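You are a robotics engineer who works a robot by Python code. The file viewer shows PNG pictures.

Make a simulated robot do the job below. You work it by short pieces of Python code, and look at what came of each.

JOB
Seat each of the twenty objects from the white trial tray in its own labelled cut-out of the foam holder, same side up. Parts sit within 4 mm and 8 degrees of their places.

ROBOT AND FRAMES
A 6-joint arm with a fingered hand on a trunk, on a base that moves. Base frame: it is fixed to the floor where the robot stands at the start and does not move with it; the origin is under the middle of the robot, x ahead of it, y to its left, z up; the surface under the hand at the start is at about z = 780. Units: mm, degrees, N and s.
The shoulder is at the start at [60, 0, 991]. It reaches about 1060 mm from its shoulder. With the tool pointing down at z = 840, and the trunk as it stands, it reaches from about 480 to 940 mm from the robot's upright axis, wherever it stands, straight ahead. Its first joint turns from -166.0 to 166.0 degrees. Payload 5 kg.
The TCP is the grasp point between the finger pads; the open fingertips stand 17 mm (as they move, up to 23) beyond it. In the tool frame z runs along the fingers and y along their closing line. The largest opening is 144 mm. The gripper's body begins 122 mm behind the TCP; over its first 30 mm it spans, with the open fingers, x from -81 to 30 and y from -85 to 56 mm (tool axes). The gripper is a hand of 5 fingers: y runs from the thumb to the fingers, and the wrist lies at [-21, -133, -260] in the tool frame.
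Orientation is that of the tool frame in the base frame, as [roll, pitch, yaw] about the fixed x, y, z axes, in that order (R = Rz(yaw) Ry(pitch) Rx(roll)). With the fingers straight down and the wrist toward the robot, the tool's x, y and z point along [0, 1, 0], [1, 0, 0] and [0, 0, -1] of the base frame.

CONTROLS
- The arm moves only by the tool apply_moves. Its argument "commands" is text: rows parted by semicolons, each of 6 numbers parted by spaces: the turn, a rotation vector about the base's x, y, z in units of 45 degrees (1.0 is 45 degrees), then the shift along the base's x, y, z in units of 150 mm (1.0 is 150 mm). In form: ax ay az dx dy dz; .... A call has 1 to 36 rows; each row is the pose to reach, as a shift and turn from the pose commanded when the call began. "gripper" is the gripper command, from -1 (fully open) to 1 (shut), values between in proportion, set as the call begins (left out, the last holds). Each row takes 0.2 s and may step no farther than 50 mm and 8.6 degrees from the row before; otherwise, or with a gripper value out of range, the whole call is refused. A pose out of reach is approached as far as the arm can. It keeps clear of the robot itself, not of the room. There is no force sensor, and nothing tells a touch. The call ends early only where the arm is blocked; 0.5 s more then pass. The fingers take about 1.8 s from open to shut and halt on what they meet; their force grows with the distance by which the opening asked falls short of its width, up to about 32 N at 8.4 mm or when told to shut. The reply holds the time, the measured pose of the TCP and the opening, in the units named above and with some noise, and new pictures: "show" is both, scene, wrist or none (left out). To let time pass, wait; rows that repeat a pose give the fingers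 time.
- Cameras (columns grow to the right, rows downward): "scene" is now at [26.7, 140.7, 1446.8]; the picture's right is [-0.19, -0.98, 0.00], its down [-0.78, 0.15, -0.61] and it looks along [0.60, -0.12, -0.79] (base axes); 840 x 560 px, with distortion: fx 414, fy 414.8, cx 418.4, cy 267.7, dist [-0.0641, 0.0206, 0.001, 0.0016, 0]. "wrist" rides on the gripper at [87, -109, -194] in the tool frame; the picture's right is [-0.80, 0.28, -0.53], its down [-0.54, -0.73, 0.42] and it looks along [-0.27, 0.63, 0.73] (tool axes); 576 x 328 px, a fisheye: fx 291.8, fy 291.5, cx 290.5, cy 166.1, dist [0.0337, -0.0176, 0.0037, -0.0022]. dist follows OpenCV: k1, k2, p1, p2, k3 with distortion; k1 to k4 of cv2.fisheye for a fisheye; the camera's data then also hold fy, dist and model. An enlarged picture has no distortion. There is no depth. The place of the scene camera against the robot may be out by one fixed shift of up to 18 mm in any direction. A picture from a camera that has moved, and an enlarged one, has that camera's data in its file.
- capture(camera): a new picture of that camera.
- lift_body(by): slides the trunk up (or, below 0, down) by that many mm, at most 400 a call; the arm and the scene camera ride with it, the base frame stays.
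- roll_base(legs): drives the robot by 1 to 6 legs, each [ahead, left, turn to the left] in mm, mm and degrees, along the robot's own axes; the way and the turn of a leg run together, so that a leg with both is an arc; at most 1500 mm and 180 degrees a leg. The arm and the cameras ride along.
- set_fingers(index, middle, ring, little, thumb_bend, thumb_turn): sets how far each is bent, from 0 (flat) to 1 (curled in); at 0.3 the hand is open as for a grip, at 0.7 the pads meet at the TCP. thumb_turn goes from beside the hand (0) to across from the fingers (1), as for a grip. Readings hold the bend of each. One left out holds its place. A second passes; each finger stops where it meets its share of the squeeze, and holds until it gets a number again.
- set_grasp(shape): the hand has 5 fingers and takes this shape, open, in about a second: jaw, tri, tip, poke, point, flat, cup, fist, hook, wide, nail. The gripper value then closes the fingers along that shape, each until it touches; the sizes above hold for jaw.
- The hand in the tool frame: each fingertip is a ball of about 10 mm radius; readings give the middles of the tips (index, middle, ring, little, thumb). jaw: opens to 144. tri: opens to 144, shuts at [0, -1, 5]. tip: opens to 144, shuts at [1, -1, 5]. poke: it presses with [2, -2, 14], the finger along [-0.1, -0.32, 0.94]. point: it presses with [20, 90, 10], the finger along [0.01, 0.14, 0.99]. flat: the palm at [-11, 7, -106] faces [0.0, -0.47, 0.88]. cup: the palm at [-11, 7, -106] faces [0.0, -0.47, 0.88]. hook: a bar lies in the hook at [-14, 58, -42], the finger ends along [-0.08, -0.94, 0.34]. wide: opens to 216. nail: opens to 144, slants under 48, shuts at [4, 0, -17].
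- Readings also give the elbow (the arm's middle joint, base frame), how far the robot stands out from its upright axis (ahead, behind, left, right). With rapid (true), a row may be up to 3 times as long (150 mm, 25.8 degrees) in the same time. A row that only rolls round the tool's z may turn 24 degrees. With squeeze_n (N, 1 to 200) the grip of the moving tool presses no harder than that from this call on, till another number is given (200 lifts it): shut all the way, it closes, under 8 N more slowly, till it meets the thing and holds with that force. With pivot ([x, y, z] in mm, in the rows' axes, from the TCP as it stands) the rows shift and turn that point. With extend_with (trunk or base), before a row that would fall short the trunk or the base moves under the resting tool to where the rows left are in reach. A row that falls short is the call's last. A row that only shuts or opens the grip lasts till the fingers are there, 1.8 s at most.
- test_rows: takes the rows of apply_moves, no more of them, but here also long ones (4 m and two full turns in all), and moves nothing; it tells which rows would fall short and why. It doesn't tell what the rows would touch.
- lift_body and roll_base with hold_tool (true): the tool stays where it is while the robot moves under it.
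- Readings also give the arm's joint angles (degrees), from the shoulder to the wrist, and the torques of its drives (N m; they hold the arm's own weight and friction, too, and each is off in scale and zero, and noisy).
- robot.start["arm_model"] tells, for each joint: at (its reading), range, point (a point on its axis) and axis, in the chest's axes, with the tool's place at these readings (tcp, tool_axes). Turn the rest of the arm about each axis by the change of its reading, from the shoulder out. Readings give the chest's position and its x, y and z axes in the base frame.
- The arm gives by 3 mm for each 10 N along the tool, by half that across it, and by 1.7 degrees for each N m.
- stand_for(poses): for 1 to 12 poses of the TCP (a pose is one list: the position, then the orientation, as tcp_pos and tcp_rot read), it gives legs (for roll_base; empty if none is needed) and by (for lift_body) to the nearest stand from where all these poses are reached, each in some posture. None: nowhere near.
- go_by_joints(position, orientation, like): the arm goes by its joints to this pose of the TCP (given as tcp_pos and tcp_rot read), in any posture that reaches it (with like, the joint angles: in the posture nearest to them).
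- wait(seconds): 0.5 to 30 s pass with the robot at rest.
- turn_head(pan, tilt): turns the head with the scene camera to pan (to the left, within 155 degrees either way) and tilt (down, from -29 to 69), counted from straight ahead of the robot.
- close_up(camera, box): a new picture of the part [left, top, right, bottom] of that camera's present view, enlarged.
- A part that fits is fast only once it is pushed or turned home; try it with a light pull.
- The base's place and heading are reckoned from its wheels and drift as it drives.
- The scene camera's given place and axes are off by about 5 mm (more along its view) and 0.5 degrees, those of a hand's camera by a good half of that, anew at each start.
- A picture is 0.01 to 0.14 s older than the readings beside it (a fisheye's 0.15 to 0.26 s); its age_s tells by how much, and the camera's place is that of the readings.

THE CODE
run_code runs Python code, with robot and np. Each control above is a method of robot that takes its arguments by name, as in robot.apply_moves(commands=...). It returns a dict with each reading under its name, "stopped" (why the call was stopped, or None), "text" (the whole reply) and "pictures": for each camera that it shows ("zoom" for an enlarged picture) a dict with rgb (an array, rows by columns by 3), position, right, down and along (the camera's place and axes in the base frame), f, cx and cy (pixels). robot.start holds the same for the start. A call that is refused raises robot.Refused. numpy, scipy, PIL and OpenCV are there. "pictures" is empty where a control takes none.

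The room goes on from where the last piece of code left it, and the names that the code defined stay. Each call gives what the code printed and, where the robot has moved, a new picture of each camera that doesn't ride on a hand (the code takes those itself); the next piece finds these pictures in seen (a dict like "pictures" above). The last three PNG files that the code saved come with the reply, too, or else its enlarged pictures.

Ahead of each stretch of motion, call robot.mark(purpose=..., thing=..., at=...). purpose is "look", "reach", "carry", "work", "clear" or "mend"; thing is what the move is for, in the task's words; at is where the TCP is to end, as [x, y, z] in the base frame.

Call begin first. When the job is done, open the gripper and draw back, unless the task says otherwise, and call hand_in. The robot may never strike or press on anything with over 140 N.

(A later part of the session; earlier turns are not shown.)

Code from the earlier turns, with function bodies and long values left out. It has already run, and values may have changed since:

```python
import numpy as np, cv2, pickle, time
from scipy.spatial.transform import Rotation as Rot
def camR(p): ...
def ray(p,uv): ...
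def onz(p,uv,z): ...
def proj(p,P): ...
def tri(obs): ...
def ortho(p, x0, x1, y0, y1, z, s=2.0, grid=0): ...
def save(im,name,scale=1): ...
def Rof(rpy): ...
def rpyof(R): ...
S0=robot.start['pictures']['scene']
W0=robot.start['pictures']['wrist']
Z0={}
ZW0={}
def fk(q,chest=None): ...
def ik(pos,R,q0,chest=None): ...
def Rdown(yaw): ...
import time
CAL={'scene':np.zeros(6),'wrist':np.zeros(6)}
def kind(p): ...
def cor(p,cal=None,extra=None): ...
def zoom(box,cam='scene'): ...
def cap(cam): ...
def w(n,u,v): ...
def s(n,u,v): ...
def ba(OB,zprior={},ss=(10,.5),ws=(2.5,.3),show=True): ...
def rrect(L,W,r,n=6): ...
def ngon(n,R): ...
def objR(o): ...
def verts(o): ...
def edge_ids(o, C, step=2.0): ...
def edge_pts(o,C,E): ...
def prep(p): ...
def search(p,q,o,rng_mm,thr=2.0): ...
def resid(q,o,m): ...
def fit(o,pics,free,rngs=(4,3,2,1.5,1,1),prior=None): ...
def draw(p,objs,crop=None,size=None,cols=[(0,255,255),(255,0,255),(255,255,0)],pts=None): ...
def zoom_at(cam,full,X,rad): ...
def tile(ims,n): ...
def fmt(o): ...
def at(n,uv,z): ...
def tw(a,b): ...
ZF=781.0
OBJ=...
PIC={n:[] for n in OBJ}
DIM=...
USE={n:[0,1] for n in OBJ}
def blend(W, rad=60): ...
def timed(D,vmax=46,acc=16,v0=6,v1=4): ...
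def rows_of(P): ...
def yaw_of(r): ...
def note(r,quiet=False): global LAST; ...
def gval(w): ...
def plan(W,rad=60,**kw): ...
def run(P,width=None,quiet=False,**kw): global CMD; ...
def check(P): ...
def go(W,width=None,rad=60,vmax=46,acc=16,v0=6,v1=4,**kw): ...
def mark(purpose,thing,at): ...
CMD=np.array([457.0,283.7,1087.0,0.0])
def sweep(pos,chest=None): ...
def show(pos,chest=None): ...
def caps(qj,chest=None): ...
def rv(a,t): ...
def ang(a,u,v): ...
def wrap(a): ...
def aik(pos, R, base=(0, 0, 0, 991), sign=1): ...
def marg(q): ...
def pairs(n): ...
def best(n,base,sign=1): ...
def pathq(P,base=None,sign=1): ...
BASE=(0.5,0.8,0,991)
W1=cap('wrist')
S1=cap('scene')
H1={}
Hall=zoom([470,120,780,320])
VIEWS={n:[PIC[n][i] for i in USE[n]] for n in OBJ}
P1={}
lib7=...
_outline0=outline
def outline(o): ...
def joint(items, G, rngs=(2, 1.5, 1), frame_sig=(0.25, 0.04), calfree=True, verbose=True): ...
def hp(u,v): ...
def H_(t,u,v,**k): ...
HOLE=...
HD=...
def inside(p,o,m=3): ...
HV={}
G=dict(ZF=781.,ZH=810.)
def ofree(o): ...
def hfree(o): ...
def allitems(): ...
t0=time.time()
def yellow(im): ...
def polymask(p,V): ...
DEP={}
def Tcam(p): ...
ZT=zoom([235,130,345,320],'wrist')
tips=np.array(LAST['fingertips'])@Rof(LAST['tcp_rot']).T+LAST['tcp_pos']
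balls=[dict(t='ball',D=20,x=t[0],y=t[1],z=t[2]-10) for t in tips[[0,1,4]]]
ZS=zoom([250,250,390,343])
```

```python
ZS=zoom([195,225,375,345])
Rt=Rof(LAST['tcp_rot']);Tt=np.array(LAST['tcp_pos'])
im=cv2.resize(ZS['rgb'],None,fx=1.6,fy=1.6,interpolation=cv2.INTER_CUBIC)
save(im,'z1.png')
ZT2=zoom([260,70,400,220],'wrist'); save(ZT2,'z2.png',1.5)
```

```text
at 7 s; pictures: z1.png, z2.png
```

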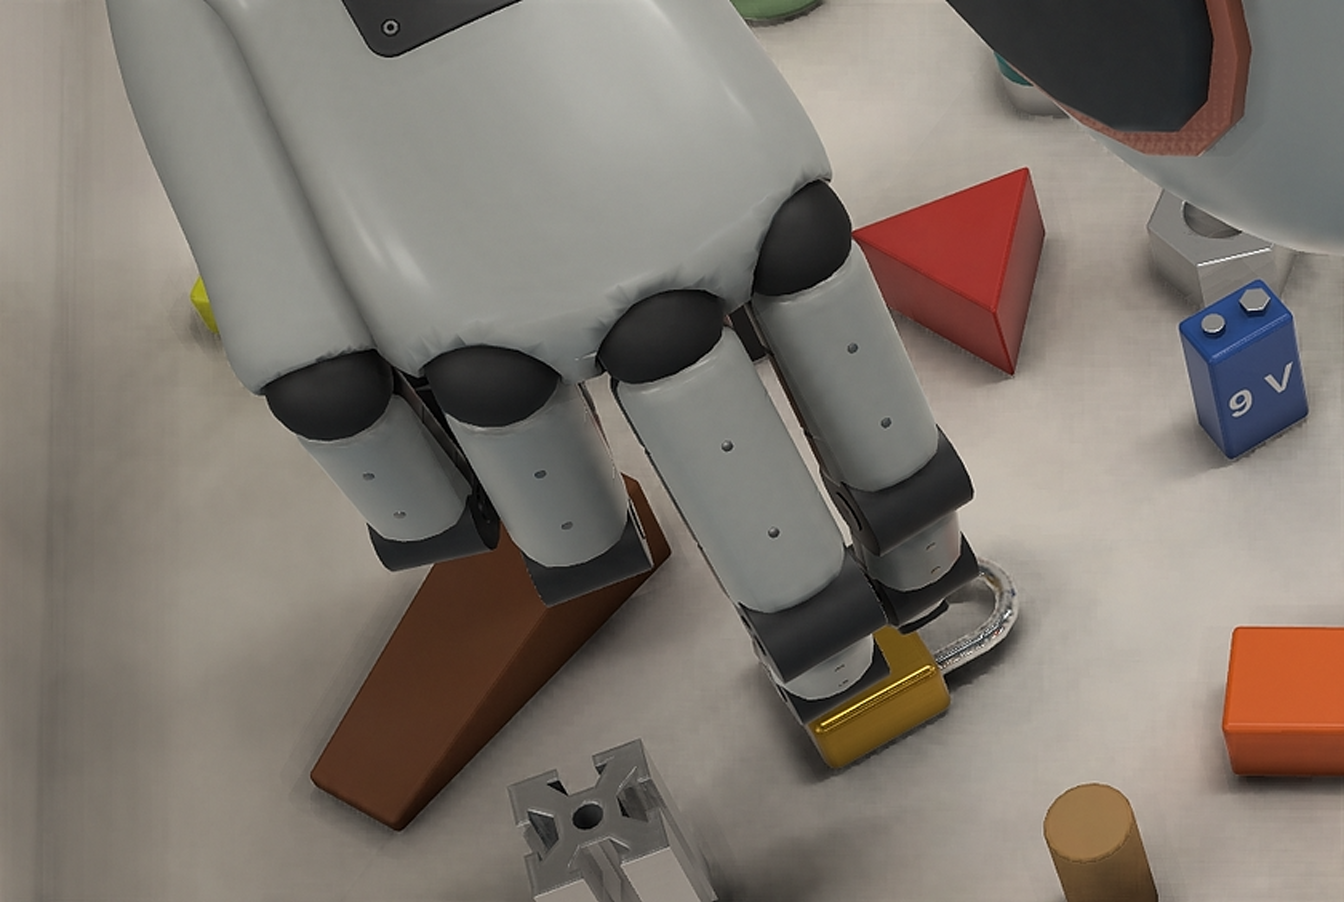

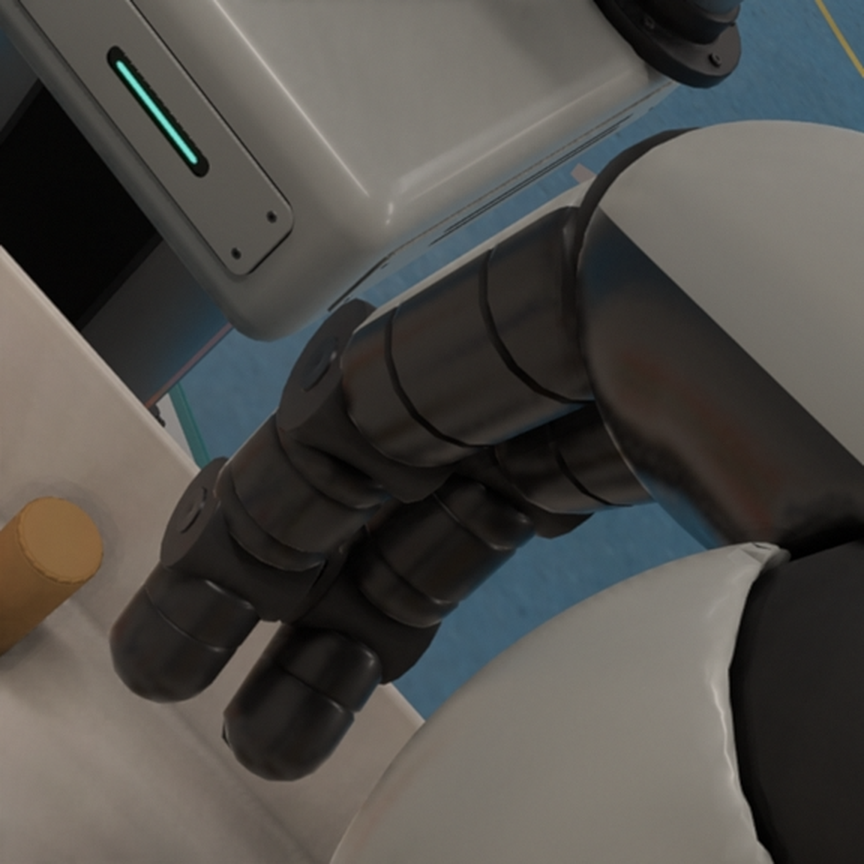

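```python
Rt=Rdown(-156);Tt=np.array([442.2,267.4,885.2])
def totool(X): return (np.atleast_2d(X)-Tt)@Rt
def onx(p,uv,x):
    q=cor(p); o=totool(q['position'])[0]; d=ray(q,uv)[0]@Rt; return o+d*(x-o[0])/d[0]
def ony(p,uv,y):
    q=cor(p); o=totool(q['position'])[0]; d=ray(q,uv)[0]@Rt; return o+d*(y-o[1])/d[1]
for x in(22,25,28): print(x,'PIP',onx(ZT2,np.array([319,360])/1.5,x),'DIP',onx(ZT2,np.array([194,510])/1.5,x-2))
print('PIP tri',totool(tw((ZT2,np.array([319,360])/1.5),(ZS,np.array([953,462])/1.6))),'DIP',totool(tw((ZT2,np.array([194,510])/1.5),(ZS,np.array([966,553])/1.6))))
print('tip',onx(ZT2,np.array([168,645])/1.5,12.5),onx(ZT2,np.array([281,725])/1.5,-12.5))
for n,uv in dict(iM=(805,235),mM=(660,335),rM=(490,385),lM=(328,395),iP=(898,492),mP=(808,612),rP=(588,552),lP=(430,530),mD=(838,675),iD=(925,578)).items():
    print(n,[ony(ZS,np.array(uv)/1.6,y).round(0).tolist() for y in (35,45,55,65)])
k=846/576
print('thumb DIP',[onx(ZT,np.array([312,640])/k,x) for x in(10,12)],'MCP',[onx(ZT,np.array([450,622])/k,x) for x in(10,13)])
```

```text
22 PIP [ 22.   74.  -37.3] DIP [20.  64.2 -2.4]
25 PIP [ 25.   65.2 -44.8] DIP [ 23.   56.2 -11.2]
28 PIP [ 28.   56.4 -52.3] DIP [ 26.   48.1 -20.1]
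PIP tri [[ 26.3  62.9 -46.8]] DIP [[23.3 58.3 -9.1]]
tip [12.5 43.2  5.7] [-12.5  43.1   6.9]
iM [[19.0, 35.0, -98.0], [17.0, 45.0, -110.0], [16.0, 55.0, -121.0], [14.0, 65.0, -132.0]]
mM [[-13.0, 35.0, -90.0], [-14.0, 45.0, -102.0], [-16.0, 55.0, -113.0], [-17.0, 65.0, -125.0]]
rM [[-45.0, 35.0, -99.0], [-46.0, 45.0, -110.0], [-46.0, 55.0, -121.0], [-46.0, 65.0, -133.0]]
lM [[-71.0, 35.0, -115.0], [-70.0, 45.0, -126.0], [-70.0, 55.0, -137.0], [-70.0, 65.0, -148.0]]
iP [[19.0, 35.0, -8.0], [18.0, 45.0, -22.0], [16.0, 55.0, -35.0], [14.0, 65.0, -49.0]]
mP [[-8.0, 35.0, 16.0], [-9.0, 45.0, 2.0], [-11.0, 55.0, -12.0], [-12.0, 65.0, -26.0]]
rP [[-44.0, 35.0, -39.0], [-44.0, 45.0, -52.0], [-44.0, 55.0, -65.0], [-45.0, 65.0, -78.0]]
lP [[-68.0, 35.0, -68.0], [-67.0, 45.0, -80.0], [-67.0, 55.0, -93.0], [-67.0, 65.0, -105.0]]
mD [[-8.0, 35.0, 44.0], [-9.0, 45.0, 29.0], [-10.0, 55.0, 14.0], [-11.0, 65.0, -1.0]]
iD [[19.0, 35.0, 26.0], [17.0, 45.0, 12.0], [15.0, 55.0, -3.0], [13.0, 65.0, -17.0]]
thumb DIP [array([ 10. , -54.2, -19.6]), array([ 12. , -55.7, -24.3])] MCP [array([ 10. , -57.1, -59.6]), array([ 13. , -59.2, -64.9])]
at 7 s; pictures: none, as the robot has not moved
```

```python
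q=cor(S0)
RIM=onz(q,[[176,401.5],[458,327],[385.5,143],[190,180]],820)[:,:2]; print(RIM)
print('rim',tw((S0,(458,327)),(W1,(187,38))),tw((S0,(176,401.5)),(W1,(410,286))),tw((S0,(190,180)),(ZW0['a'],np.array([207,150])/1.5)))
print('floor corners',onz(cor(W1),[176,72],781),onz(cor(ZW0['a']),np.array([203,247])/1.5,781),onz(cor(Z0['b']),[537,80],781))
lib8=r'''
def hand(w,shape='tri'):
    a=w/2+10; d=66-w; C=[]
    def cap_(p,q,r0,r1,n):
        for t in np.linspace(0,1,n): C.append([*(np.array(p)*(1-t)+np.array(q)*t),r0*(1-t)+r1*t])
    for x,ex,zp in((12.5,0,-46+d*.1),(-12.5,8,-38+d*.08)):
        T=(x,a,5.7);D=(x,a+14+d*.09+ex*.3,-10+d*.1);Pp=(x,a+21+d*.3+ex,zp);M=(x*1.15,40,-97)
        cap_(T,D,10.5,12,4);cap_(D,Pp,12,13,5);cap_(Pp,M,13,14,5)
    cap_((-44,37,-41),(-45,40,-100),14,14,5);cap_((-44,37,-41),(-40,2,-55),14,12,4);cap_((-40,2,-55),(-35,-10,-79),12,10,3)
    cap_((-67,35,-66),(-70,38,-118),13,13,4);cap_((-67,35,-66),(-52,-11,-80),13,11,4)
    I=(0,-(a+11+d*.12),-21);M=(0,-(58-d*.15),-62)
    cap_((0,-a,4.4),I,10.5,13,4);cap_(I,M,13,15,5);cap_(M,(0,-50,-115),15,30,4)
    cap_((-50,0,-140),(0,0,-140),36,36,3);cap_((-21,-40,-170),(-21,-133,-260),45,55,4);cap_((87,-109,-194),(87,-125,-215),25,25,2)
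    return np.array(C)
def sdpoly(P,X):
    # signed distance of points X to convex polygon P
    A=P;B=np.roll(P,-1,0);e=B-A; t=np.clip(np.einsum('nij,ij->ni',X[:,None]-A,e)/np.maximum((e*e).sum(1),1e-9),0,1)
    d=np.linalg.norm(X[:,None]-A-t[...,None]*e,axis=2).min(1); cr=e[:,0]*(X[:,None,1]-A[:,1])-e[:,1]*(X[:,None,0]-A[:,0])
    return np.where((cr>=-1e-9).all(1)|(cr<=1e-9).all(1),-d,d)
def sdobj(n,o,X):
    if o['t']=='ball': return np.linalg.norm(X-[o['x'],o['y'],o['z']+o['D']/2],axis=1)-o['D']/2
    if n=='padlock':
        c=np.cos(np.radians(o['yaw']));s=np.sin(np.radians(o['yaw'])); o=dict(o,L=63,x=o['x']+14.5*c,y=o['y']+14.5*s)
    T,B=verts(o); d=sdpoly(B[:,:2],X[:,:2]); top=T[:,2].max()+(4 if n in('v9','dbat') else 0)
    if o['t']=='wedge':
        u=(X[:,:2]-[o['x'],o['y']])@objR(o)[:2,0]; top=o['z']+np.interp(u+4,[-o['L']/2,o['L']/2],[o['H0'],o['H']])
    dz=X[:,2]-top
    return np.where((d>0)&(dz>0),np.hypot(d,dz),np.maximum(d,dz))
def clear(pose,w,skip=(),state=None,k=3,R=None):
    S=hand(w); X=S[:,:3]@(Rdown(pose[3]) if R is None else R).T+pose[:3]; r=S[:,3]; out={}
    for n,o in (STATE if state is None else state).items():
        if n in skip or np.hypot(o['x']-pose[0],o['y']-pose[1])>220: continue
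        out[n]=(sdobj(n,o,X)-r).min()
    d=np.abs(sdpoly(RIM,X[:,:2]))-2; dz=X[:,2]-820; out['rim']=(np.where(dz>0,np.hypot(np.maximum(d,0),dz),d)-r).min()
    out['wall']=(962-0.12*X[:,1]-X[:,0]-r).min()
    return [(n,round(float(v),1)) for n,v in sorted(out.items(),key=lambda t:t[1])[:k]]
'''
open('lib8.py','w').write(lib8); exec(lib8)
STATE=dict(OBJ)
print(clear([441.5,266.8,801,-156],56,['padlock']))
for y in(-163.4,-73.4,16.6):
    for z in(830,836): print(y,z,clear([380.5,317.1,z,y],46,['profile']),marg(aik([380.5,317.1,z],Rdown(y),BASE)))
```

```text
[[302.1 470.6]
 [349.    8.5]
 [884.8  58. ]
 [840.3 525.1]]
rim [345.7  10.2 825.7] [299.1 466.9 826.3] [832.9 521.1 826.2]
floor corners [[359.8  29.  781. ]] [[819.8 501.9 781. ]] [[862.9  79.7 781. ]]
[('profile', -2.1), ('cork', 13.3), ('wedge', 14.9)]
-163.4 830 [('rim', 7.6), ('ball', 34.2), ('wedge', 43.6)] 8.897848847918567
-163.4 836 [('rim', 12.3), ('ball', 36.4), ('wedge', 47.2)] 9.23277377005445
-73.4 830 [('ball', 6.9), ('padlock', 20.6), ('cork', 36.9)] 40.249235974461385
-73.4 836 [('ball', 10.7), ('padlock', 25.3), ('cork', 39.6)] 40.48903825035313
16.6 830 [('rim', 16.2), ('ball', 32.1), ('padlock', 33.0)] 7.296642387436236
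16.6 836 [('rim', 19.7), ('ball', 34.4), ('padlock', 36.5)] 7.5989956635408475
at 7 s; pictures: none, as the robot has not moved
```

```python
RIM=np.array([[299.1,466.9],[345.7,10.2],[877.5,58.8],[832.9,521.1]])
lib9=r'''
def clear(pose,w,skip=(),state=None,k=3):
    S=hand(w); X=S[:,:3]@Rpose(pose).T+pose[:3]; r=S[:,3]; out={}
    for n,o in (STATE if state is None else state).items():
        if n in skip or np.hypot(o['x']-pose[0],o['y']-pose[1])>220: continue
        out[n]=(sdobj(n,o,X)-r).min()
    sd=sdpoly(RIM,X[:,:2]); best=1e9
    for z in np.linspace(G['ZF'],G['ZF']+45,10): best=np.minimum(best,np.hypot(sd+1+(G['ZF']+45-z)/45*15,X[:,2]-z)-1.5-r)
    out['rim']=best.min(); out['wall']=(962-0.12*X[:,1]-X[:,0]-r).min()
    return [(n,round(float(v),1)) for n,v in sorted(out.items(),key=lambda t:t[1])[:k]]
def P6(p): p=np.array(p,float); return np.r_[p,np.zeros(6-len(p))]
def Rpose(p): p=P6(p); return Rot.from_rotvec(np.radians([p[4],p[5],0])).as_matrix()@Rdown(p[3])
def pose_of(R,t,near=0):
    z=-R[:,2]; ax=np.cross([0,0,1.],z); s=np.linalg.norm(ax); v=ax/max(s,1e-12)*np.arctan2(s,z[2])
    R2=Rot.from_rotvec(-v).as_matrix()@R; y=np.degrees(np.arctan2(R2[1,1],R2[0,1]))
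    return np.r_[t,near+wrap(y-near),np.degrees(v[:2])]
def rows_of(P):
    out=[]; R0=Rpose(CMD)
    for p in P:
        p=P6(p); v=Rot.from_matrix(Rpose(p)@R0.T).as_rotvec(); a=np.linalg.norm(v); dy=np.radians(p[3]-CMD[3])
        if a>1e-6 and abs(v[2]-dy)>2: v=v/a*(a-2*np.pi)
        out.append('%.5f %.5f %.5f %.5f %.5f %.5f'%(*(np.degrees(v)/45),*((p[:3]-CMD[:3])/150)))
    return '; '.join(out)
def plan(W,rad=60,start=None,**kw): return timed(blend([CMD if start is None else P6(start)]+[P6(w) for w in W],rad),**kw)
def pathq(P,base=None,sign=1):
    base=BASE if base is None else base
    Q=[aik(p[:3],Rpose(p),base,sign) for p in P]
    if any(q is None for q in Q): return 'unreachable'
    Q=np.array(Q); return 'rows %d, min margin %.0f, largest joint step %.0f'%(len(P),min(marg(q) for q in Q),np.abs(np.diff(Q,axis=0)).max() if len(Q)>1 else 0)
def pathclear(P,w,skip=(),state=None,start=None):
    P=np.vstack([CMD if start is None else P6(start),P]); out={}
    for a,b in zip(P[:-1],P[1:]):
        for t in(.34,.67,1):
            for n,v in clear(a+(b-a)*t,w,skip,state): out[n]=min(v,out.get(n,1e9))
    return sorted(out.items(),key=lambda t:t[1])[:3]
MOUNT=[]
def look():
    global Wc,Sc,TOOL
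    Wc=cap('wrist');Sc=cap('scene'); Rc,c=Tcam(Wc); R=Rof(LAST['tcp_rot']); MOUNT.append((R.T@Rc,R.T@(c-LAST['tcp_pos'])))
    TOOL=toolpose(Wc); print('tool-cmd',np.round(TOOL-CMD,2).tolist())
def toolpose(p):
    Rm=Rot.from_matrix(np.array([m[0] for m in MOUNT])).mean().as_matrix(); tm=np.mean([m[1] for m in MOUNT],0)
    Rc,c=Tcam(p); R=Rc@Rm.T; return pose_of(R,c-R@tm,CMD[3])
def zooms(o,pad=20):
    c=np.array([o['x'],o['y'],o['z']+o.get('H',o.get('D',0))/2]); rad=max(o.get('L',0),o.get('H',0),o.get('D',0),2*o.get('R',0))/2+pad
    return [p for p in (zoom_at('wrist',Wc,c,rad),zoom_at('scene',Sc,c,rad)) if p is not None]
def shut(n=10): return run([CMD],gripper=1,squeeze_n=n)
'''
open('lib9.py','w').write(lib9); exec(lib9)
CMD=P6(CMD)
for p,pos,rot in[(W0,robot.start['tcp_pos'],robot.start['tcp_rot']),(W1,LAST['tcp_pos'],LAST['tcp_rot'])]:
    Rc,c=Tcam(p); R=Rof(rot); MOUNT.append((R.T@Rc,R.T@(c-pos)))
o=OBJ['profile']; g=[o['x'],o['y'],835,-163.4]
P=plan([[g[0],g[1],885,g[3]],g],rad=22); print(P); print(pathq(P),pathclear(P,48),check(P).split('\n')[0])
mark('reach','profile',g)
run(P,width=48); look()
Zs=zooms(o,28); save(np.hstack([draw(p,o,1.8,600) for p in Zs]),'z1.png')
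```

```text
[[ 431.4  275.6  885.  -157.3    0.     0. ]
 [ 408.9  293.9  885.  -160.     0.     0. ]
 [ 381.8  316.   873.5 -163.2    0.     0. ]
 [ 380.5  317.1  846.7 -163.4    0.     0. ]
 [ 380.5  317.1  835.  -163.4    0.     0. ]]
rows 5, min margin 9, largest joint step 8 [('rim', 7.0), ('profile', 8.8), ('ball', 36.6)] every row is in reach
t 8.1 stop None cmd [ 380.5  317.1  835.  -163.4    0.     0. ] tcp [380.8, 317.3, 834.9] [179.8, -0.2, -73.5] w 45.7 q [-40.4, 29.8, 0.0, 91.9, -23.5, 113.6, 162.8] chest [0.9, 0.7, 991.0]
   tips [[11.5, 34.3, 5.3], [-12.6, 32.8, 5.4], [0.1, -34.5, 5.1]] bend [0.57, 0.57, 0.95, 0.96, 0.58, 1.0]
tool-cmd [-0.1, 1.29, 0.7, -0.04, -0.27, 0.15]
at 8 s; pictures: scene, z1.png
```

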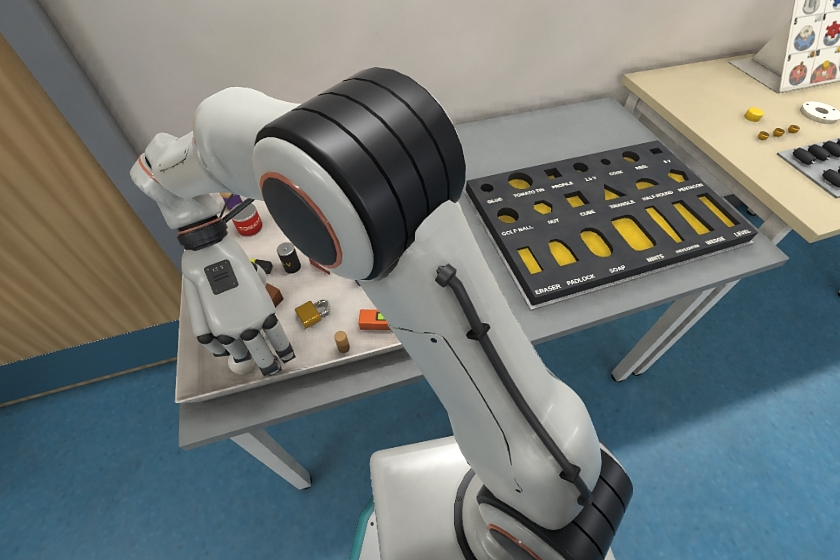

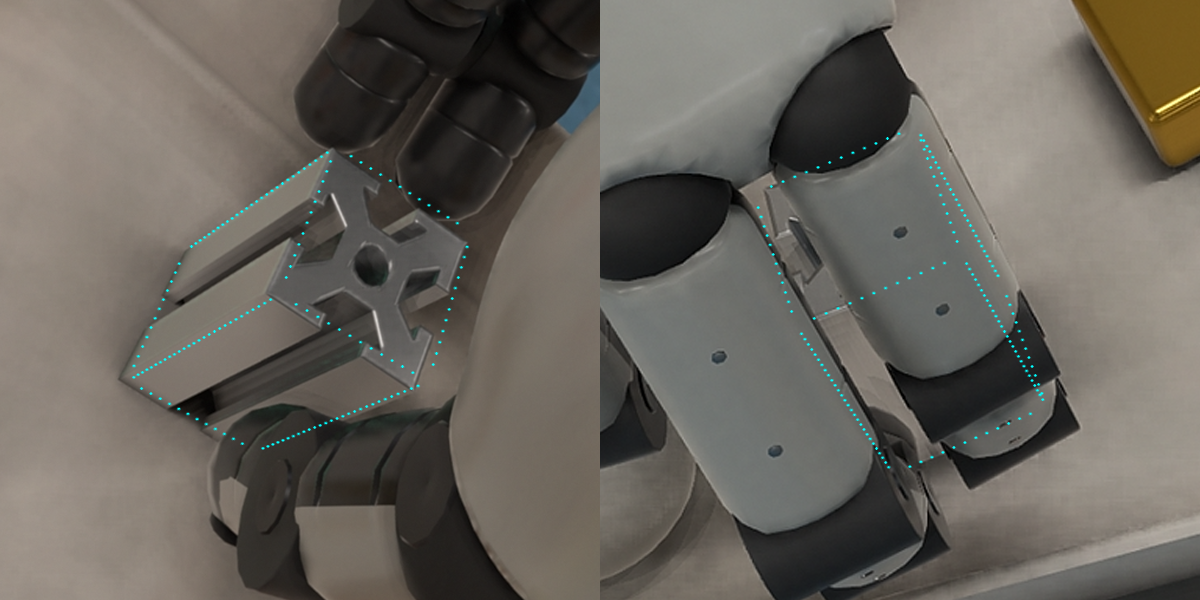

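```python
VIEWS['profile'].append(Zs[0])
o=fit(dict(OBJ['profile'],yaw=12,L=30,W=30,H=60,x=381,y=316.5),VIEWS['profile'],ofree(OBJ['profile']),rngs=(1.5,1.5,1,1,.7)); print(fmt(o))
save(np.hstack([draw(p,o,1.3,500) for p in VIEWS['profile']]),'z1.png')
```

```text
x=381.2 y=316.5 L=29.7 W=30.0 H=59.6 yaw=13.5 sil=0.0 z=781.1 [(0.21, 137, 153), (0.42, 85, 153), (0.17, 93, 153)]
at 8 s; pictures: z1.png
```

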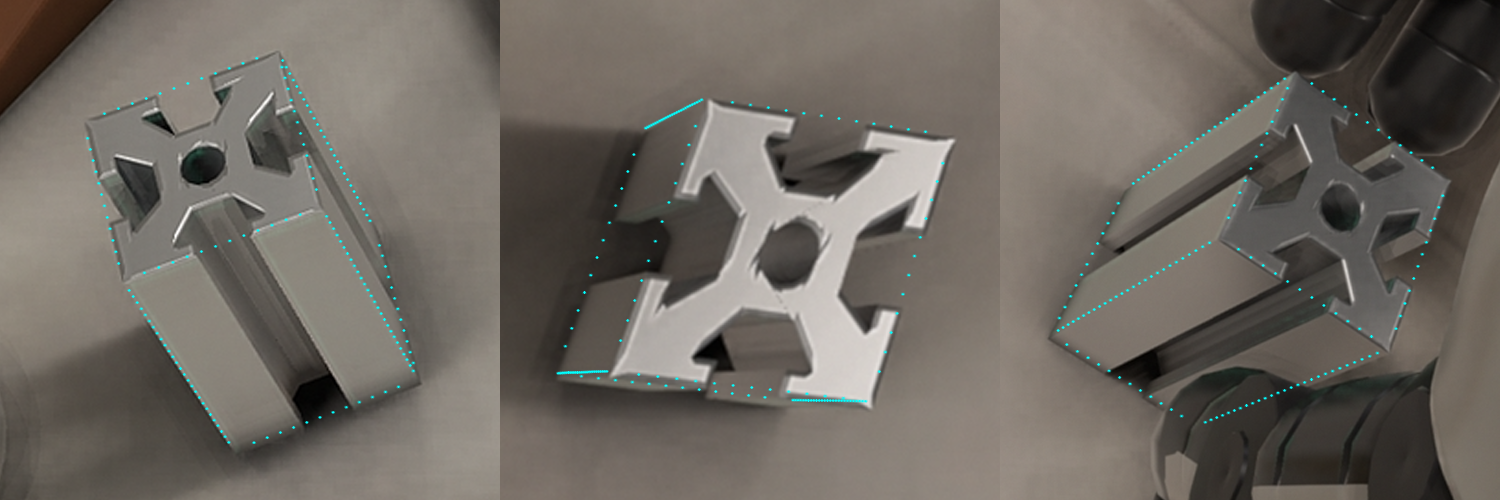

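```python
o.update(L=30,W=30,H=60,yaw=13.0); OBJ['profile']=STATE['profile']=o
run([[381.2,316.0,833.5,-166.5,0,0]],quiet=True)
shut(10); look()
Zs=zooms(o,22)
oh=fit(o,Zs[:1],['x','y','yaw'],rngs=(2,1.5,1,.7)); print(fmt(oh))
oh2=fit(oh,Zs[:1],['x','y','yaw','rx','ry'],rngs=(1.5,1,.7)); print(fmt(oh2))
save(np.hstack([draw(Zs[0],oh,1.6,600),draw(Zs[0],oh2,1.6,600)]),'z1.png')
```

```text
t 10.4 stop None cmd [ 381.2  316.   833.5 -166.5    0.     0. ] tcp [382.7, 316.2, 834.3] [179.9, -0.2, -76.4] w 23.8 q [-39.5, 29.6, 0.0, 92.4, -21.7, 112.5, 164.9] chest [0.9, 0.7, 990.9]
   tips [[12.5, 23.5, 6.3], [-12.4, 23.2, 6.3], [0.4, -24.1, 4.3]] bend [0.63, 0.63, 0.99, 1.0, 0.64, 1.0]
tool-cmd [0.2, 0.03, 0.29, 0.06, -0.17, 0.07]
x=379.4 y=315.4 L=30.0 W=30.0 H=60.0 yaw=13.1 sil=0.0 z=781.1 [(0.21, 105, 162)]
x=379.8 y=315.7 L=30.0 W=30.0 H=60.0 yaw=13.2 sil=0.0 z=781.1 rx=0.5 ry=-0.4 [(0.11, 108, 158)]
at 10 s; pictures: scene, z1.png
```

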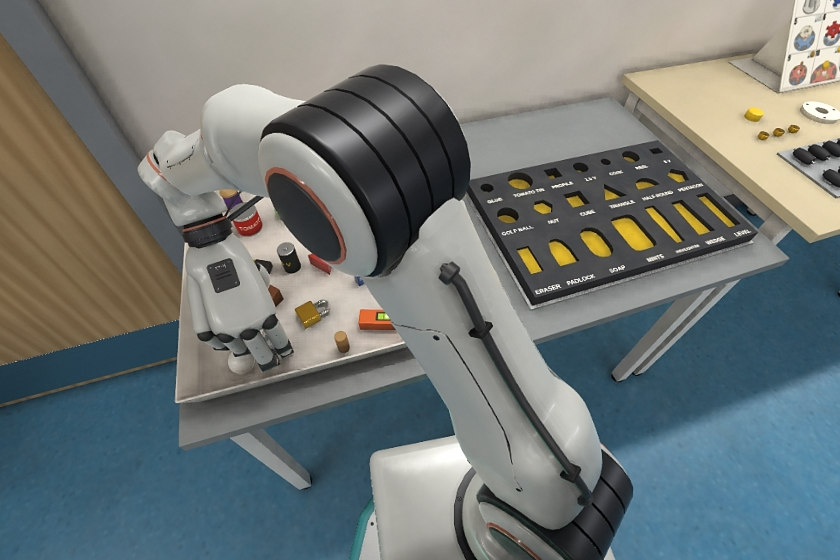

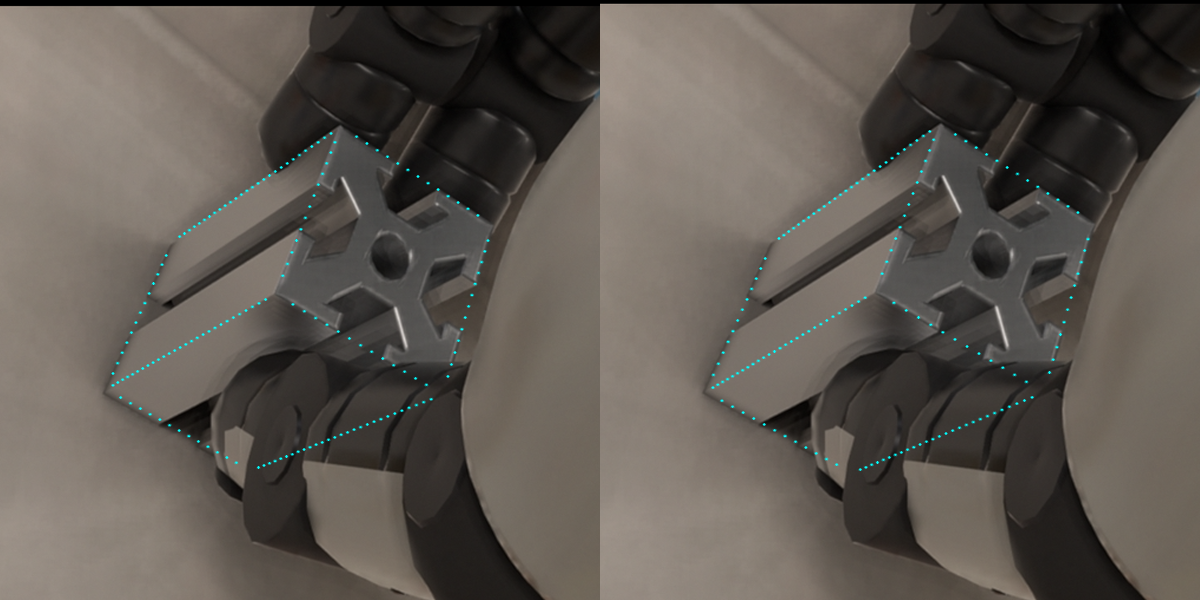

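```python
lib10=r'''
def rel(o,tool):
    R=Rpose(tool); return R.T@objR(o), R.T@(np.array([o['x'],o['y'],o['z']])-tool[:3])
def held(o,hr,tool):
    R=Rpose(tool); Ro=R@hr[0]; t=R@hr[1]+tool[:3]; p=pose_of(Ro@Rdown(0),t,o.get('yaw',0))
    return dict(o,x=float(t[0]),y=float(t[1]),z=float(t[2]),yaw=float(p[3]),rx=float(p[4]),ry=float(p[5]))
def tool_for(hr,pos,yaw,near,tilt=True):
    R=Rot.from_euler('z',yaw,degrees=True).as_matrix()@hr[0].T; p=pose_of(R,np.zeros(3),near)
    if not tilt: p[4:]=0
    p[:3]=np.array(pos)-Rpose(p)@hr[1]; return p
def heldclear(P,n,o,hr):
    P=np.vstack([CMD,P]); out={}
    for a,b in zip(P[:-1],P[1:]):
        for t in(.25,.5,.75,1):
            h=held(o,hr,a+(b-a)*t)
            if n=='padlock': h=dict(h,L=92)
            X=verts(h)[1]; X=np.vstack([X,(X+np.roll(X,1,0))/2,X.mean(0)])
            for m,s in STATE.items():
                if m!=n and np.hypot(s['x']-h['x'],s['y']-h['y'])<160: out[m]=min(out.get(m,1e9),sdobj(m,s,X).min())
            sd=sdpoly(RIM,X[:,:2]); z=np.clip(X[:,2],G['ZF'],G['ZF']+45); out['rim']=min(out.get('rim',1e9),np.hypot(sd+1+(G['ZF']+45-z)/3,X[:,2]-z).min())
    return [(m,round(float(v),1)) for m,v in sorted(out.items(),key=lambda t:t[1])[:3]]
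def seat_xy(n):
    h=HOLE[n]; off={'padlock':-14.5}.get(n,0); a=np.radians(h['yaw']); return np.array([h['x']+off*np.cos(a),h['y']+off*np.sin(a)])
def handmask(p,tool,w,o=None,grow=1.5):
    # pixels where the hand is in front of the object
    q=cor(p); S=hand(w); X=S[:,:3]@Rpose(tool).T+tool[:3]; m=np.zeros(p['rgb'].shape[:2],np.uint8)
    dep=(X-q['position'])@q['along']; lim=1e9 if o is None else np.linalg.norm(np.array([o['x'],o['y'],o['z']+o.get('H',o.get('D',0))*.8])-q['position'])
    uv=proj(q,X)
    for u,d,r,x in zip(uv,dep,S[:,3],X):
        D=np.linalg.norm(x-q['position'])
        if d>60 and D<lim and r<29: cv2.circle(m,(int(u[0]),int(u[1])),int((r+grow)*q['f']/d),1,-1)
    return m>0
def objmask(p,o,grow=1.5):
    q=cor(p); X=np.vstack(verts(o)) if o['t']!='ball' else edge_pts(o,q['position'],edge_ids(o,q['position']))[0]
    m=np.zeros(p['rgb'].shape[:2],np.uint8); cv2.fillConvexPoly(m,cv2.convexHull(proj(q,X).astype(np.int32)),1)
    k=int(grow*q['f']/np.linalg.norm(X.mean(0)-q['position']))*2+1
    return cv2.dilate(m,np.ones((k,k),np.uint8))>0
'''
open('lib10.py','w').write(lib10); exec(lib10)
N='profile'; OH=oh2; HR=rel(OH,TOOL); print(HR[1])
YP=97.0
hov=tool_for(HR,[*seat_xy(N),G['ZH']+12],YP,-83,tilt=False); print(hov)
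P=plan([[*CMD[:2],925,CMD[3]],[*hov[:2],925,hov[3]],hov],rad=[55,40]); print(pathq(P),pathclear(P,30,[N]),heldclear(P,N,OH,HR),check(P).split('\n')[0])
mark('carry','profile',hov)
run(P); look()
op=held(OH,HR,TOOL); print(fmt(op))
Zs=zooms(dict(op,z=op['z']-12,H=op['H']+12),22)
save(np.hstack([draw(p,[op,HOLE[N]],1.4,700) for p in Zs]),'z1.png'); save(Wc,'w.png',1.5)
```

```text
[-0.2  1.5 52.7]
[ 709.  -311.6  875.1  -82.7    0.     0. ]
rows 20, min margin 8, largest joint step 10 [('rim', 13.4), ('ball', 33.2), ('padlock', 47.3)] [('ball', 28.9), ('rim', 33.1), ('padlock', 35.9)] every row is in reach
t 15.7 stop None cmd [ 709.  -311.6  875.1  -82.7    0.     0. ] tcp [710.1, -311.9, 875.5] [-179.9, 0.1, 7.2] w 23.7 q [16.6, 36.5, 0.0, 75.2, -59.0, 68.8, 65.8] chest [2.0, 0.1, 989.5]
   tips [[12.5, 23.5, 6.3], [-12.3, 21.4, 5.6], [0.4, -24.1, 4.3]] bend [0.63, 0.63, 1.0, 1.0, 0.64, 1.0]
tool-cmd [-0.05, 1.71, -0.37, -0.21, 0.09, 0.18]
x=708.8 y=-311.4 L=30.0 W=30.0 H=60.0 yaw=96.8 sil=0.0 z=822.1 rx=0.6 ry=0.8 [(0.11, 108, 158)]
at 16 s; pictures: scene, z1.png, w.png
```

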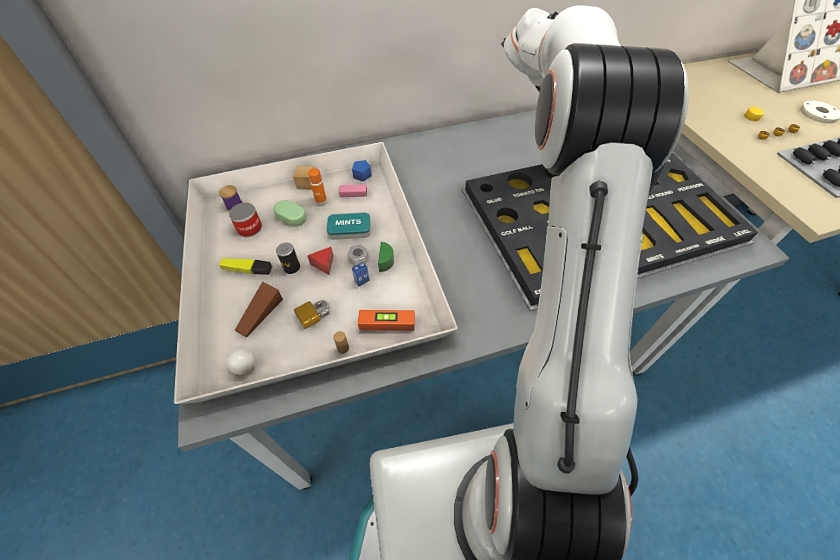

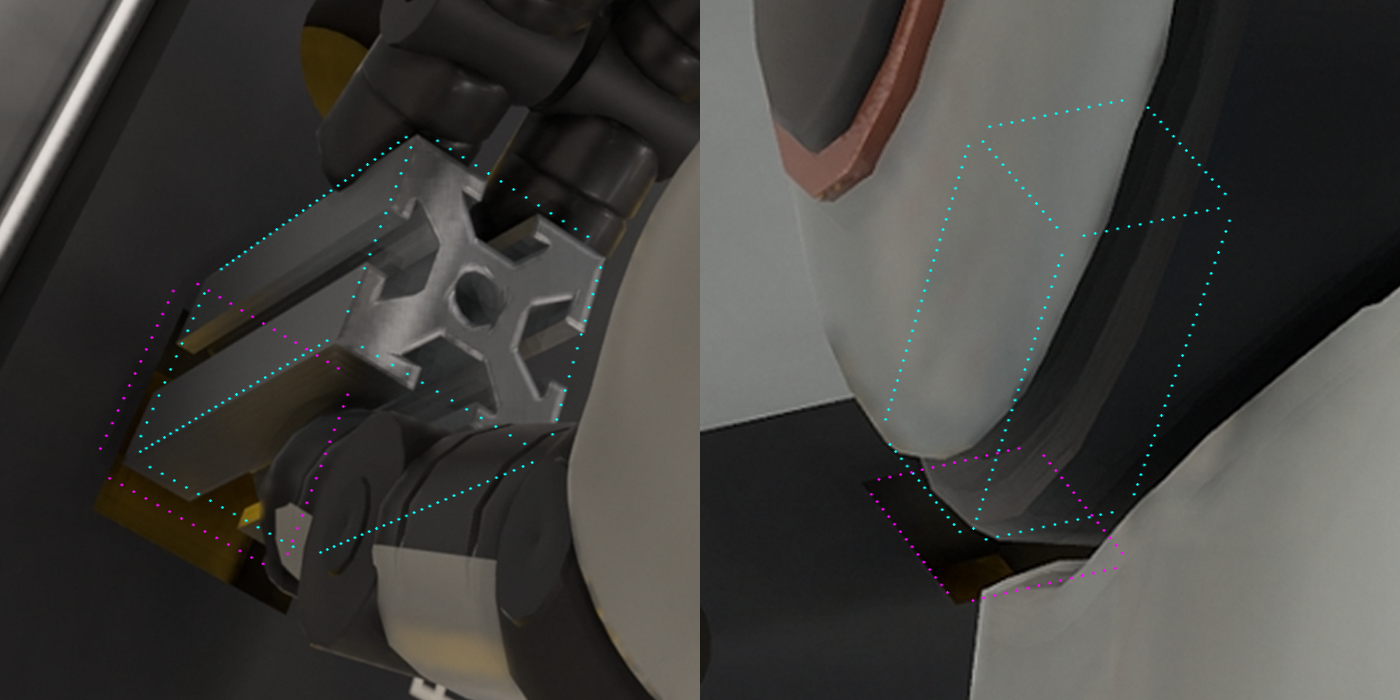

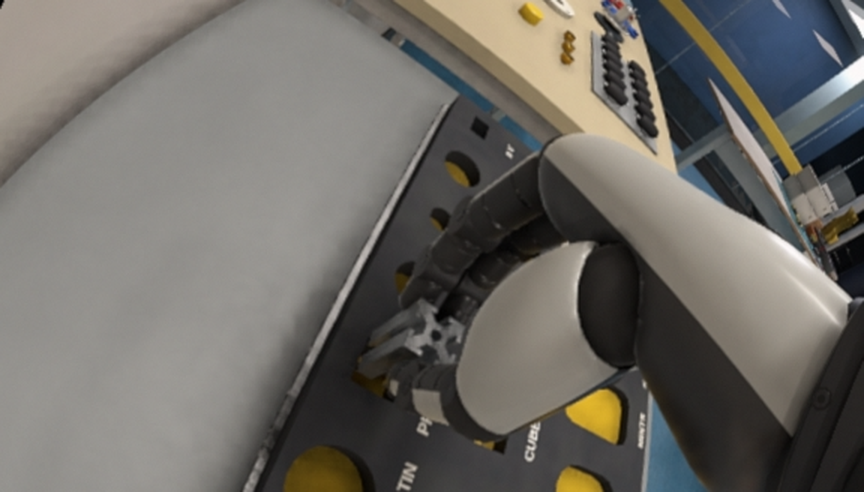

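```python
new={}
for n in ['tomato','spool','v9','cork','mints','soap','profile']:
    p=zooms(HOLE[n],15)[0]; new[n]=p
    if n in('cork','profile'): p['mask']=handmask(p,TOOL,26)|objmask(p,op,3)
    HV[n].append(p)
for n in ['spool','tomato','pentagon','glue','cube']:
    p=zooms(OBJ[n],20)[-1]; VIEWS[n].append(p)
HV['glue'].append(zooms(HOLE['glue'])[-1])
save(tile([draw(new[n],HOLE[n],1.5,300) for n in new],7),'z1.png')
joint(allitems(),G,rngs=(5,4,3,2,1.5,1,1),verbose=2)
save(tile([draw(new[n],HOLE[n],1.5,300) for n in new],7),'z2.png')
for n in ['profile','tomato','v9','eraser']: print(fmt(HOLE[n]))
```

```text
median |r| 0.108 {'ZF': (783.01, np.float64(2.03)), 'ZH': (812.38, np.float64(2.01))}
scene [1.3, 8.53, 2.88, -0.13, -0.13, 0.22] +- [0.67, 1.33, 1.66, 0.04, 0.05, 0.05]
wrist [0.74, 1.73, 0.22, 0.33, 0.12, 0.19] +- [1.09, 0.88, 1.48, 0.04, 0.05, 0.05]
scene [  26.7  140.7 1446.8] [-0.06, 0.07, -0.1, 0.01, 0.0, -0.0]
wrist [ 347.5  372.9 1280.3] [-0.05, 0.1, 0.04, -0.03, 0.01, 0.02]
wrist [ 510.   267.  1029.5] [0.08, -0.09, 0.05, 0.01, 0.01, -0.0]
wrist [ 576.   233.3 1079. ] [-0.03, 0.12, -0.14, -0.01, -0.01, -0.01]
scene [  28.5  138.9 1447. ] [-0.0, -0.01, 0.11, -0.0, 0.0, -0.0]
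scene [  27.6  141.3 1446.8] [0.07, -0.05, -0.01, -0.01, -0.01, 0.0]
wrist [ 782.2 -191.4 1068.2] [0.01, -0.11, 0.05, 0.03, -0.01, -0.01]
x=706.0 y=-308.7 z=812.4 H=0.0 hole=1.0 yaw=6.7 L=32.5 W=32.7 
x=695.7 y=-224.3 z=812.4 H=0.0 hole=1.0 yaw=6.7 D=56.9 
x=740.7 y=-599.3 z=812.4 H=0.0 hole=1.0 yaw=96.8 L=28.8 W=19.8 
x=472.1 y=-162.1 z=812.4 H=0.0 hole=1.0 yaw=6.9 L=65.1 W=23.0
at 16 s; pictures: none, as the robot has not moved
```

```python
HOLE['eraser'].update(W=27,y=-164.2)
joint(allitems(),G,rngs=(1.5,1,1,.7),verbose=2)
for n,o in HOLE.items(): o.pop('q',0); print('H',n,fmt(o))
for n,o in OBJ.items(): o.pop('q',0); print(n,fmt(o))
op=held(OH,HR,TOOL)
Zs[0]['mask']=handmask(Zs[0],TOOL,26,op,0)
Zs[0]['extra']=new['tomato']['extra']
o2=fit(op,Zs[:1],['x','y','z','yaw','rx','ry'],rngs=(2.5,2,1.5,1,.7),prior=dict(z=2)); print(fmt(op));print(fmt(o2))
save(tile([draw(new[n],HOLE[n],1.5,380) for n in new]+[draw(Zs[0],o2,1.3,380)],4),'z2.png')
```

```text
median |r| 0.104 {'ZF': (783.71, np.float64(2.03)), 'ZH': (813.08, np.float64(2.01))}
scene [1.24, 8.21, 2.61, -0.12, -0.13, 0.23] +- [0.66, 1.33, 1.66, 0.04, 0.05, 0.05]
wrist [1.06, 1.56, -0.21, 0.32, 0.12, 0.2] +- [1.09, 0.88, 1.48, 0.04, 0.05, 0.05]
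scene [  26.7  140.7 1446.8] [-0.07, 0.07, -0.13, 0.01, 0.0, 0.0]
wrist [ 347.5  372.9 1280.3] [-0.05, 0.05, 0.06, -0.02, 0.01, 0.02]
wrist [ 510.   267.  1029.5] [0.08, -0.1, 0.05, 0.01, 0.01, -0.0]
wrist [ 576.   233.3 1079. ] [-0.05, 0.1, -0.12, -0.0, -0.01, -0.01]
scene [  28.5  138.9 1447. ] [-0.0, -0.01, 0.14, -0.0, 0.01, -0.01]
scene [  27.6  141.3 1446.8] [0.07, -0.06, 0.0, -0.01, -0.01, 0.01]
wrist [ 782.2 -191.4 1068.2] [0.03, -0.03, 0.0, 0.01, -0.0, -0.01]
H glue x=685.8 y=-141.9 z=813.1 H=0.0 hole=1.0 yaw=6.7 D=28.8 
H tomato x=695.6 y=-224.1 z=813.1 H=0.0 hole=1.0 yaw=6.7 D=56.9 
H profile x=705.8 y=-308.4 z=813.1 H=0.0 hole=1.0 yaw=6.7 L=32.5 W=32.7 
H dbat x=714.5 y=-382.4 z=813.1 H=0.0 hole=1.0 yaw=6.7 D=35.8 
H cork x=722.8 y=-451.7 z=813.1 H=0.0 hole=1.0 yaw=6.7 D=23.5 
H spool x=731.5 y=-523.9 z=813.1 H=0.0 hole=1.0 yaw=6.7 D=41.9 
H v9 x=740.5 y=-598.8 z=813.1 H=0.0 hole=1.0 yaw=96.8 L=28.8 W=19.8 
H ball x=595.1 y=-160.5 z=813.1 H=0.0 hole=1.0 yaw=6.7 D=45.4 
H nut x=605.0 y=-243.9 z=813.1 H=0.0 hole=1.0 yaw=36.9 n=6.0 R=22.4 
H cube x=614.8 y=-326.0 z=813.1 H=0.0 hole=1.0 yaw=6.9 L=42.8 W=42.9 
H triangle x=617.8 y=-414.2 z=813.1 H=0.0 hole=1.0 yaw=6.9 n=3.0 R=32.9 
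H half x=636.6 y=-508.6 z=813.1 H=0.0 hole=1.0 yaw=7.0 R=29.4 c=1.3 
H pentagon x=645.5 y=-600.9 z=813.1 H=0.0 hole=1.0 yaw=6.9 n=5.0 R=25.8 
H eraser x=472.2 y=-163.9 z=813.1 H=0.0 hole=1.0 yaw=6.9 L=64.9 W=26.9 
H padlock x=480.5 y=-233.4 z=813.1 H=0.0 hole=1.0 yaw=7.0 L=65.3 W=43.0 s=35.6 e=8.0 W1=30.6 W2=13.2 
H soap x=490.1 y=-313.9 z=813.1 H=0.0 hole=1.0 yaw=6.9 L=80.3 W=48.9 r=24.8 
H mints x=500.7 y=-402.4 z=813.1 H=0.0 hole=1.0 yaw=6.9 L=94.7 W=59.0 r=15.3 
H hl x=510.3 y=-481.3 z=813.1 H=0.0 hole=1.0 yaw=6.9 L=106.7 W=30.0 W0=20.8 W1=24.7 s=18.3 
H wedge x=518.7 y=-552.2 z=813.1 H=0.0 hole=1.0 yaw=186.9 L=98.8 W=43.2 W0=30.8 H0=0.0 
H level x=527.4 y=-624.7 z=813.1 H=0.0 hole=1.0 yaw=6.9 L=102.8 W=33.0 
ball x=365.1 y=378.8 D=42.6 z=783.7 
profile x=381.4 y=316.9 L=29.5 W=29.6 H=59.3 yaw=16.6 sil=0.0 z=783.7 
cork x=368.1 y=208.6 D=20.4 H=43.1 z=783.7 
level x=402.8 y=125.9 L=98.8 W=28.5 H=24.1 yaw=78.3 z=783.7 
padlock x=441.7 y=266.9 L=32.9 W=36.6 H=20.3 yaw=-66.2 z=783.7 
wedge x=466.9 y=359.1 L=96.0 W=39.2 H=33.0 H0=3.7 yaw=-39.3 z=783.7 W0=27.9 
v9 x=505.2 y=160.7 L=25.0 W=16.1 H=44.2 yaw=-62.1 z=783.7 
nut n=6.0 x=562.1 y=161.0 R=20.1 H=22.0 yaw=35.2 z=783.7 
half x=543.8 y=105.0 L=54.6 W=27.2 H=29.6 yaw=-103.4 z=783.7 
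triangle n=3.0 x=560.1 y=231.1 R=29.4 H=28.4 yaw=76.4 z=783.7 
dbat x=566.5 y=296.1 D=33.6 H=56.6 z=783.7 
hl x=582.0 y=387.7 L=102.2 W=25.7 W0=16.7 W1=20.7 s=18.2 H=15.2 yaw=-107.4 z=783.7 
mints x=646.4 y=172.1 L=89.4 W=53.6 r=10.7 H=22.4 yaw=83.0 z=783.7 
soap x=711.4 y=296.6 L=77.8 W=43.2 r=20.8 H=20.9 yaw=46.6 z=783.7 
tomato x=697.4 y=388.4 D=55.0 H=45.0 z=783.7 
glue x=743.7 y=228.3 D=26.1 H=88.1 z=783.7 
spool x=773.5 y=426.6 D=42.7 H=43.6 z=783.7 noside=1.0 
eraser x=758.4 y=153.4 L=61.4 W=24.4 H=16.3 yaw=81.1 z=783.7 
cube x=814.4 y=260.6 L=40.1 W=39.3 H=38.2 yaw=-17.2 z=783.7 
pentagon n=5.0 x=818.7 y=126.5 R=23.5 H=28.2 yaw=36.9 z=783.7 
x=708.8 y=-311.4 L=30.0 W=30.0 H=60.0 yaw=96.8 sil=0.0 z=822.1 rx=0.6 ry=0.8 [(0.11, 108, 158)]
x=709.4 y=-310.0 L=30.0 W=30.0 H=60.0 yaw=96.4 sil=0.0 z=823.7 rx=0.8 ry=-0.1 [(0.05, 114, 159)]
at 16 s; pictures: z2.png
```

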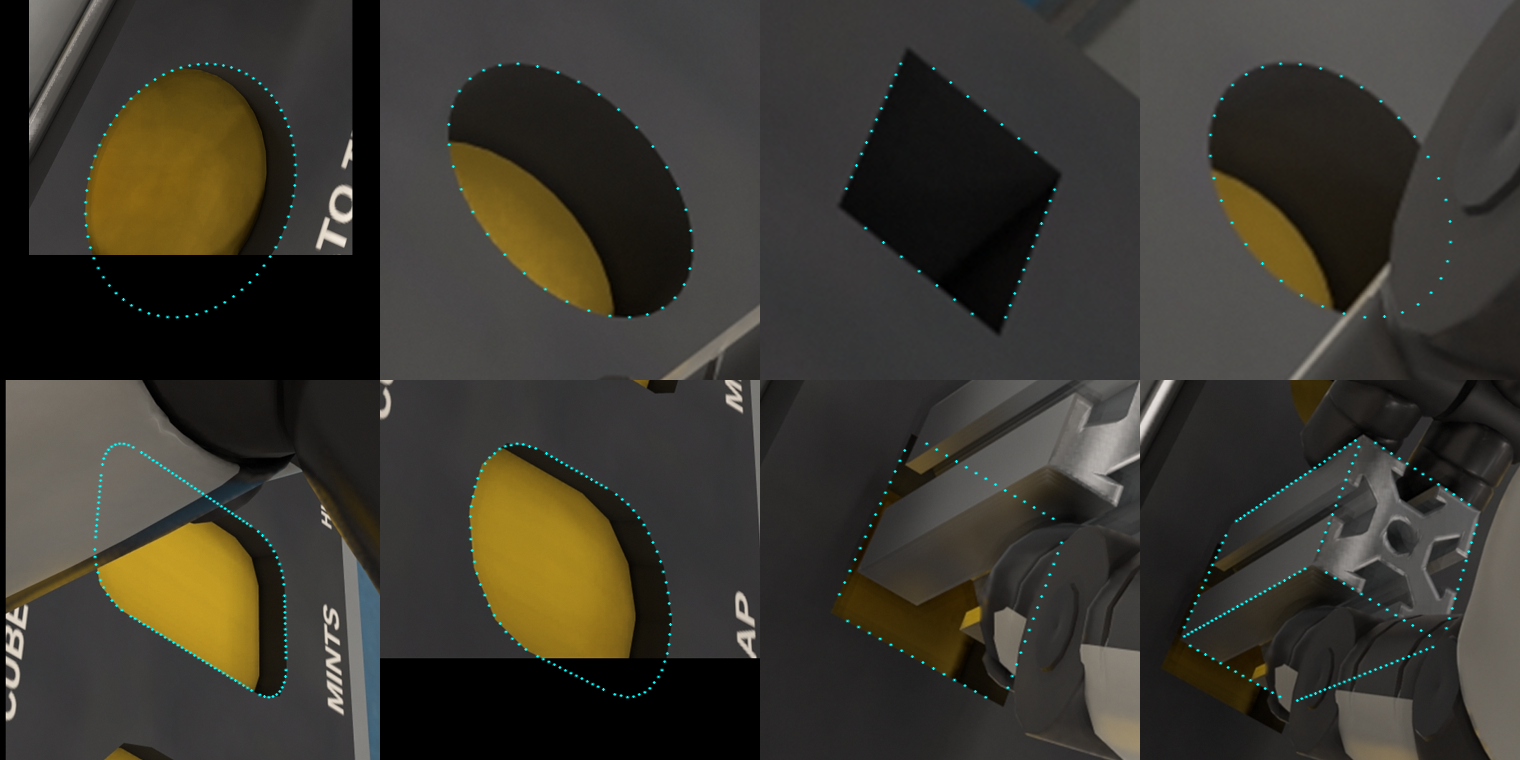

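```python
OBJ['profile'].update(L=30,W=30,H=60)
lib11=r'''
def inhand(o,hr,w,free=('x','y','z','yaw','rx','ry'),rngs=(2,1.5,1,.7),prior=dict(z=0.15,rx=6,ry=6),cams=(0,),pad=22):
    op=held(o,hr,TOOL); Z=zooms(dict(op,z=op['z']-8,H=op.get('H',op.get('D'))+8),pad)
    for p in Z: p['mask']=handmask(p,TOOL,w,op,0)
    if op['t'] in('cyl','ball'): free=[k for k in free if k!='yaw']
    if op['t']=='ball': free=[k for k in free if k not in('rx','ry')]
    of=fit(op,[Z[i] for i in cams],list(free),rngs=rngs,prior=prior)
    print('pred',fmt(op).split(' [')[0]); print('fit ',fmt(of))
    return of,Z
def holecheck(n,p,of,w):
    p2=dict(p); p2['mask']=handmask(p,TOOL,w,None,1)|objmask(p,of,1.0)
    h=fit(HOLE[n],[p2],['x','y'],rngs=(1.5,1,.7),prior=dict(x=3,y=3)); print('hole seen at',np.round([h['x']-HOLE[n]['x'],h['y']-HOLE[n]['y']],2).tolist(),h['q']); return p2
def aim(n,hr,z,yaw,tilt=True):
    # command that puts the held thing upright over its seat, bottom at z; the arm's present offset is taken out
    t=tool_for(hr,[*seat_xy(n),z],yaw,CMD[3],tilt); return t-(TOOL-CMD)
'''
open('lib11.py','w').write(lib11); exec(lib11)
HR[1][2]=833.8-G['ZF']
o2=fit(dict(o2,z=TOOL[2]-HR[1][2]),Zs[:1],['x','y','yaw','rx','ry'],rngs=(1.5,1,.7)); print(fmt(o2))
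OH=o2;HR=rel(OH,TOOL); a=aim(N,HR,G['ZH']+3,96.9); print(a)
run([CMD+(a-CMD)*[.8,.8,.45,.8,.8,.8],a]); look()
OH,Zs=inhand(OH,HR,26); holecheck(N,Zs[0],OH,26); print(seat_xy(N))
save(draw(Zs[0],[OH,HOLE[N]],1.3,700),'z1.png')
```

```text
x=709.6 y=-309.6 L=30.0 W=30.0 H=60.0 yaw=96.4 sil=0.0 z=824.7 rx=0.5 ry=0.1 [(0.03, 110, 160)]
[ 705.1 -310.   866.5  -82.1   -0.5   -0.1]
t 16.5 stop None cmd [ 705.1 -310.   866.5  -82.1   -0.5   -0.1] tcp [706.6, -311.0, 864.4] [179.4, -0.1, 7.8] w 22.5 q [16.5, 35.7, 0.0, 78.0, -59.7, 66.3, 68.5] chest [2.0, 0.1, 989.5]
   tips [[13.3, 22.9, 6.0], [-13.2, 21.8, 5.0], [-0.2, -24.5, 4.7]] bend [0.63, 0.63, 1.0, 1.0, 0.64, 1.0]
tool-cmd [-0.05, -0.47, -0.26, -0.22, -0.08, -0.16]
pred x=706.1 y=-310.7 L=30.0 W=30.0 H=60.0 yaw=96.9 sil=0.0 z=816.2 rx=-0.2 ry=-0.3
fit  x=704.5 y=-310.5 L=30.0 W=30.0 H=60.0 yaw=97.0 sil=0.0 z=816.2 rx=-0.1 ry=1.0 [(0.03, 110, 158)]
hole seen at [-0.5, -0.37] [(0.13, 15, 56)]
[ 705.8 -308.4]
at 16 s; pictures: scene, z1.png
```

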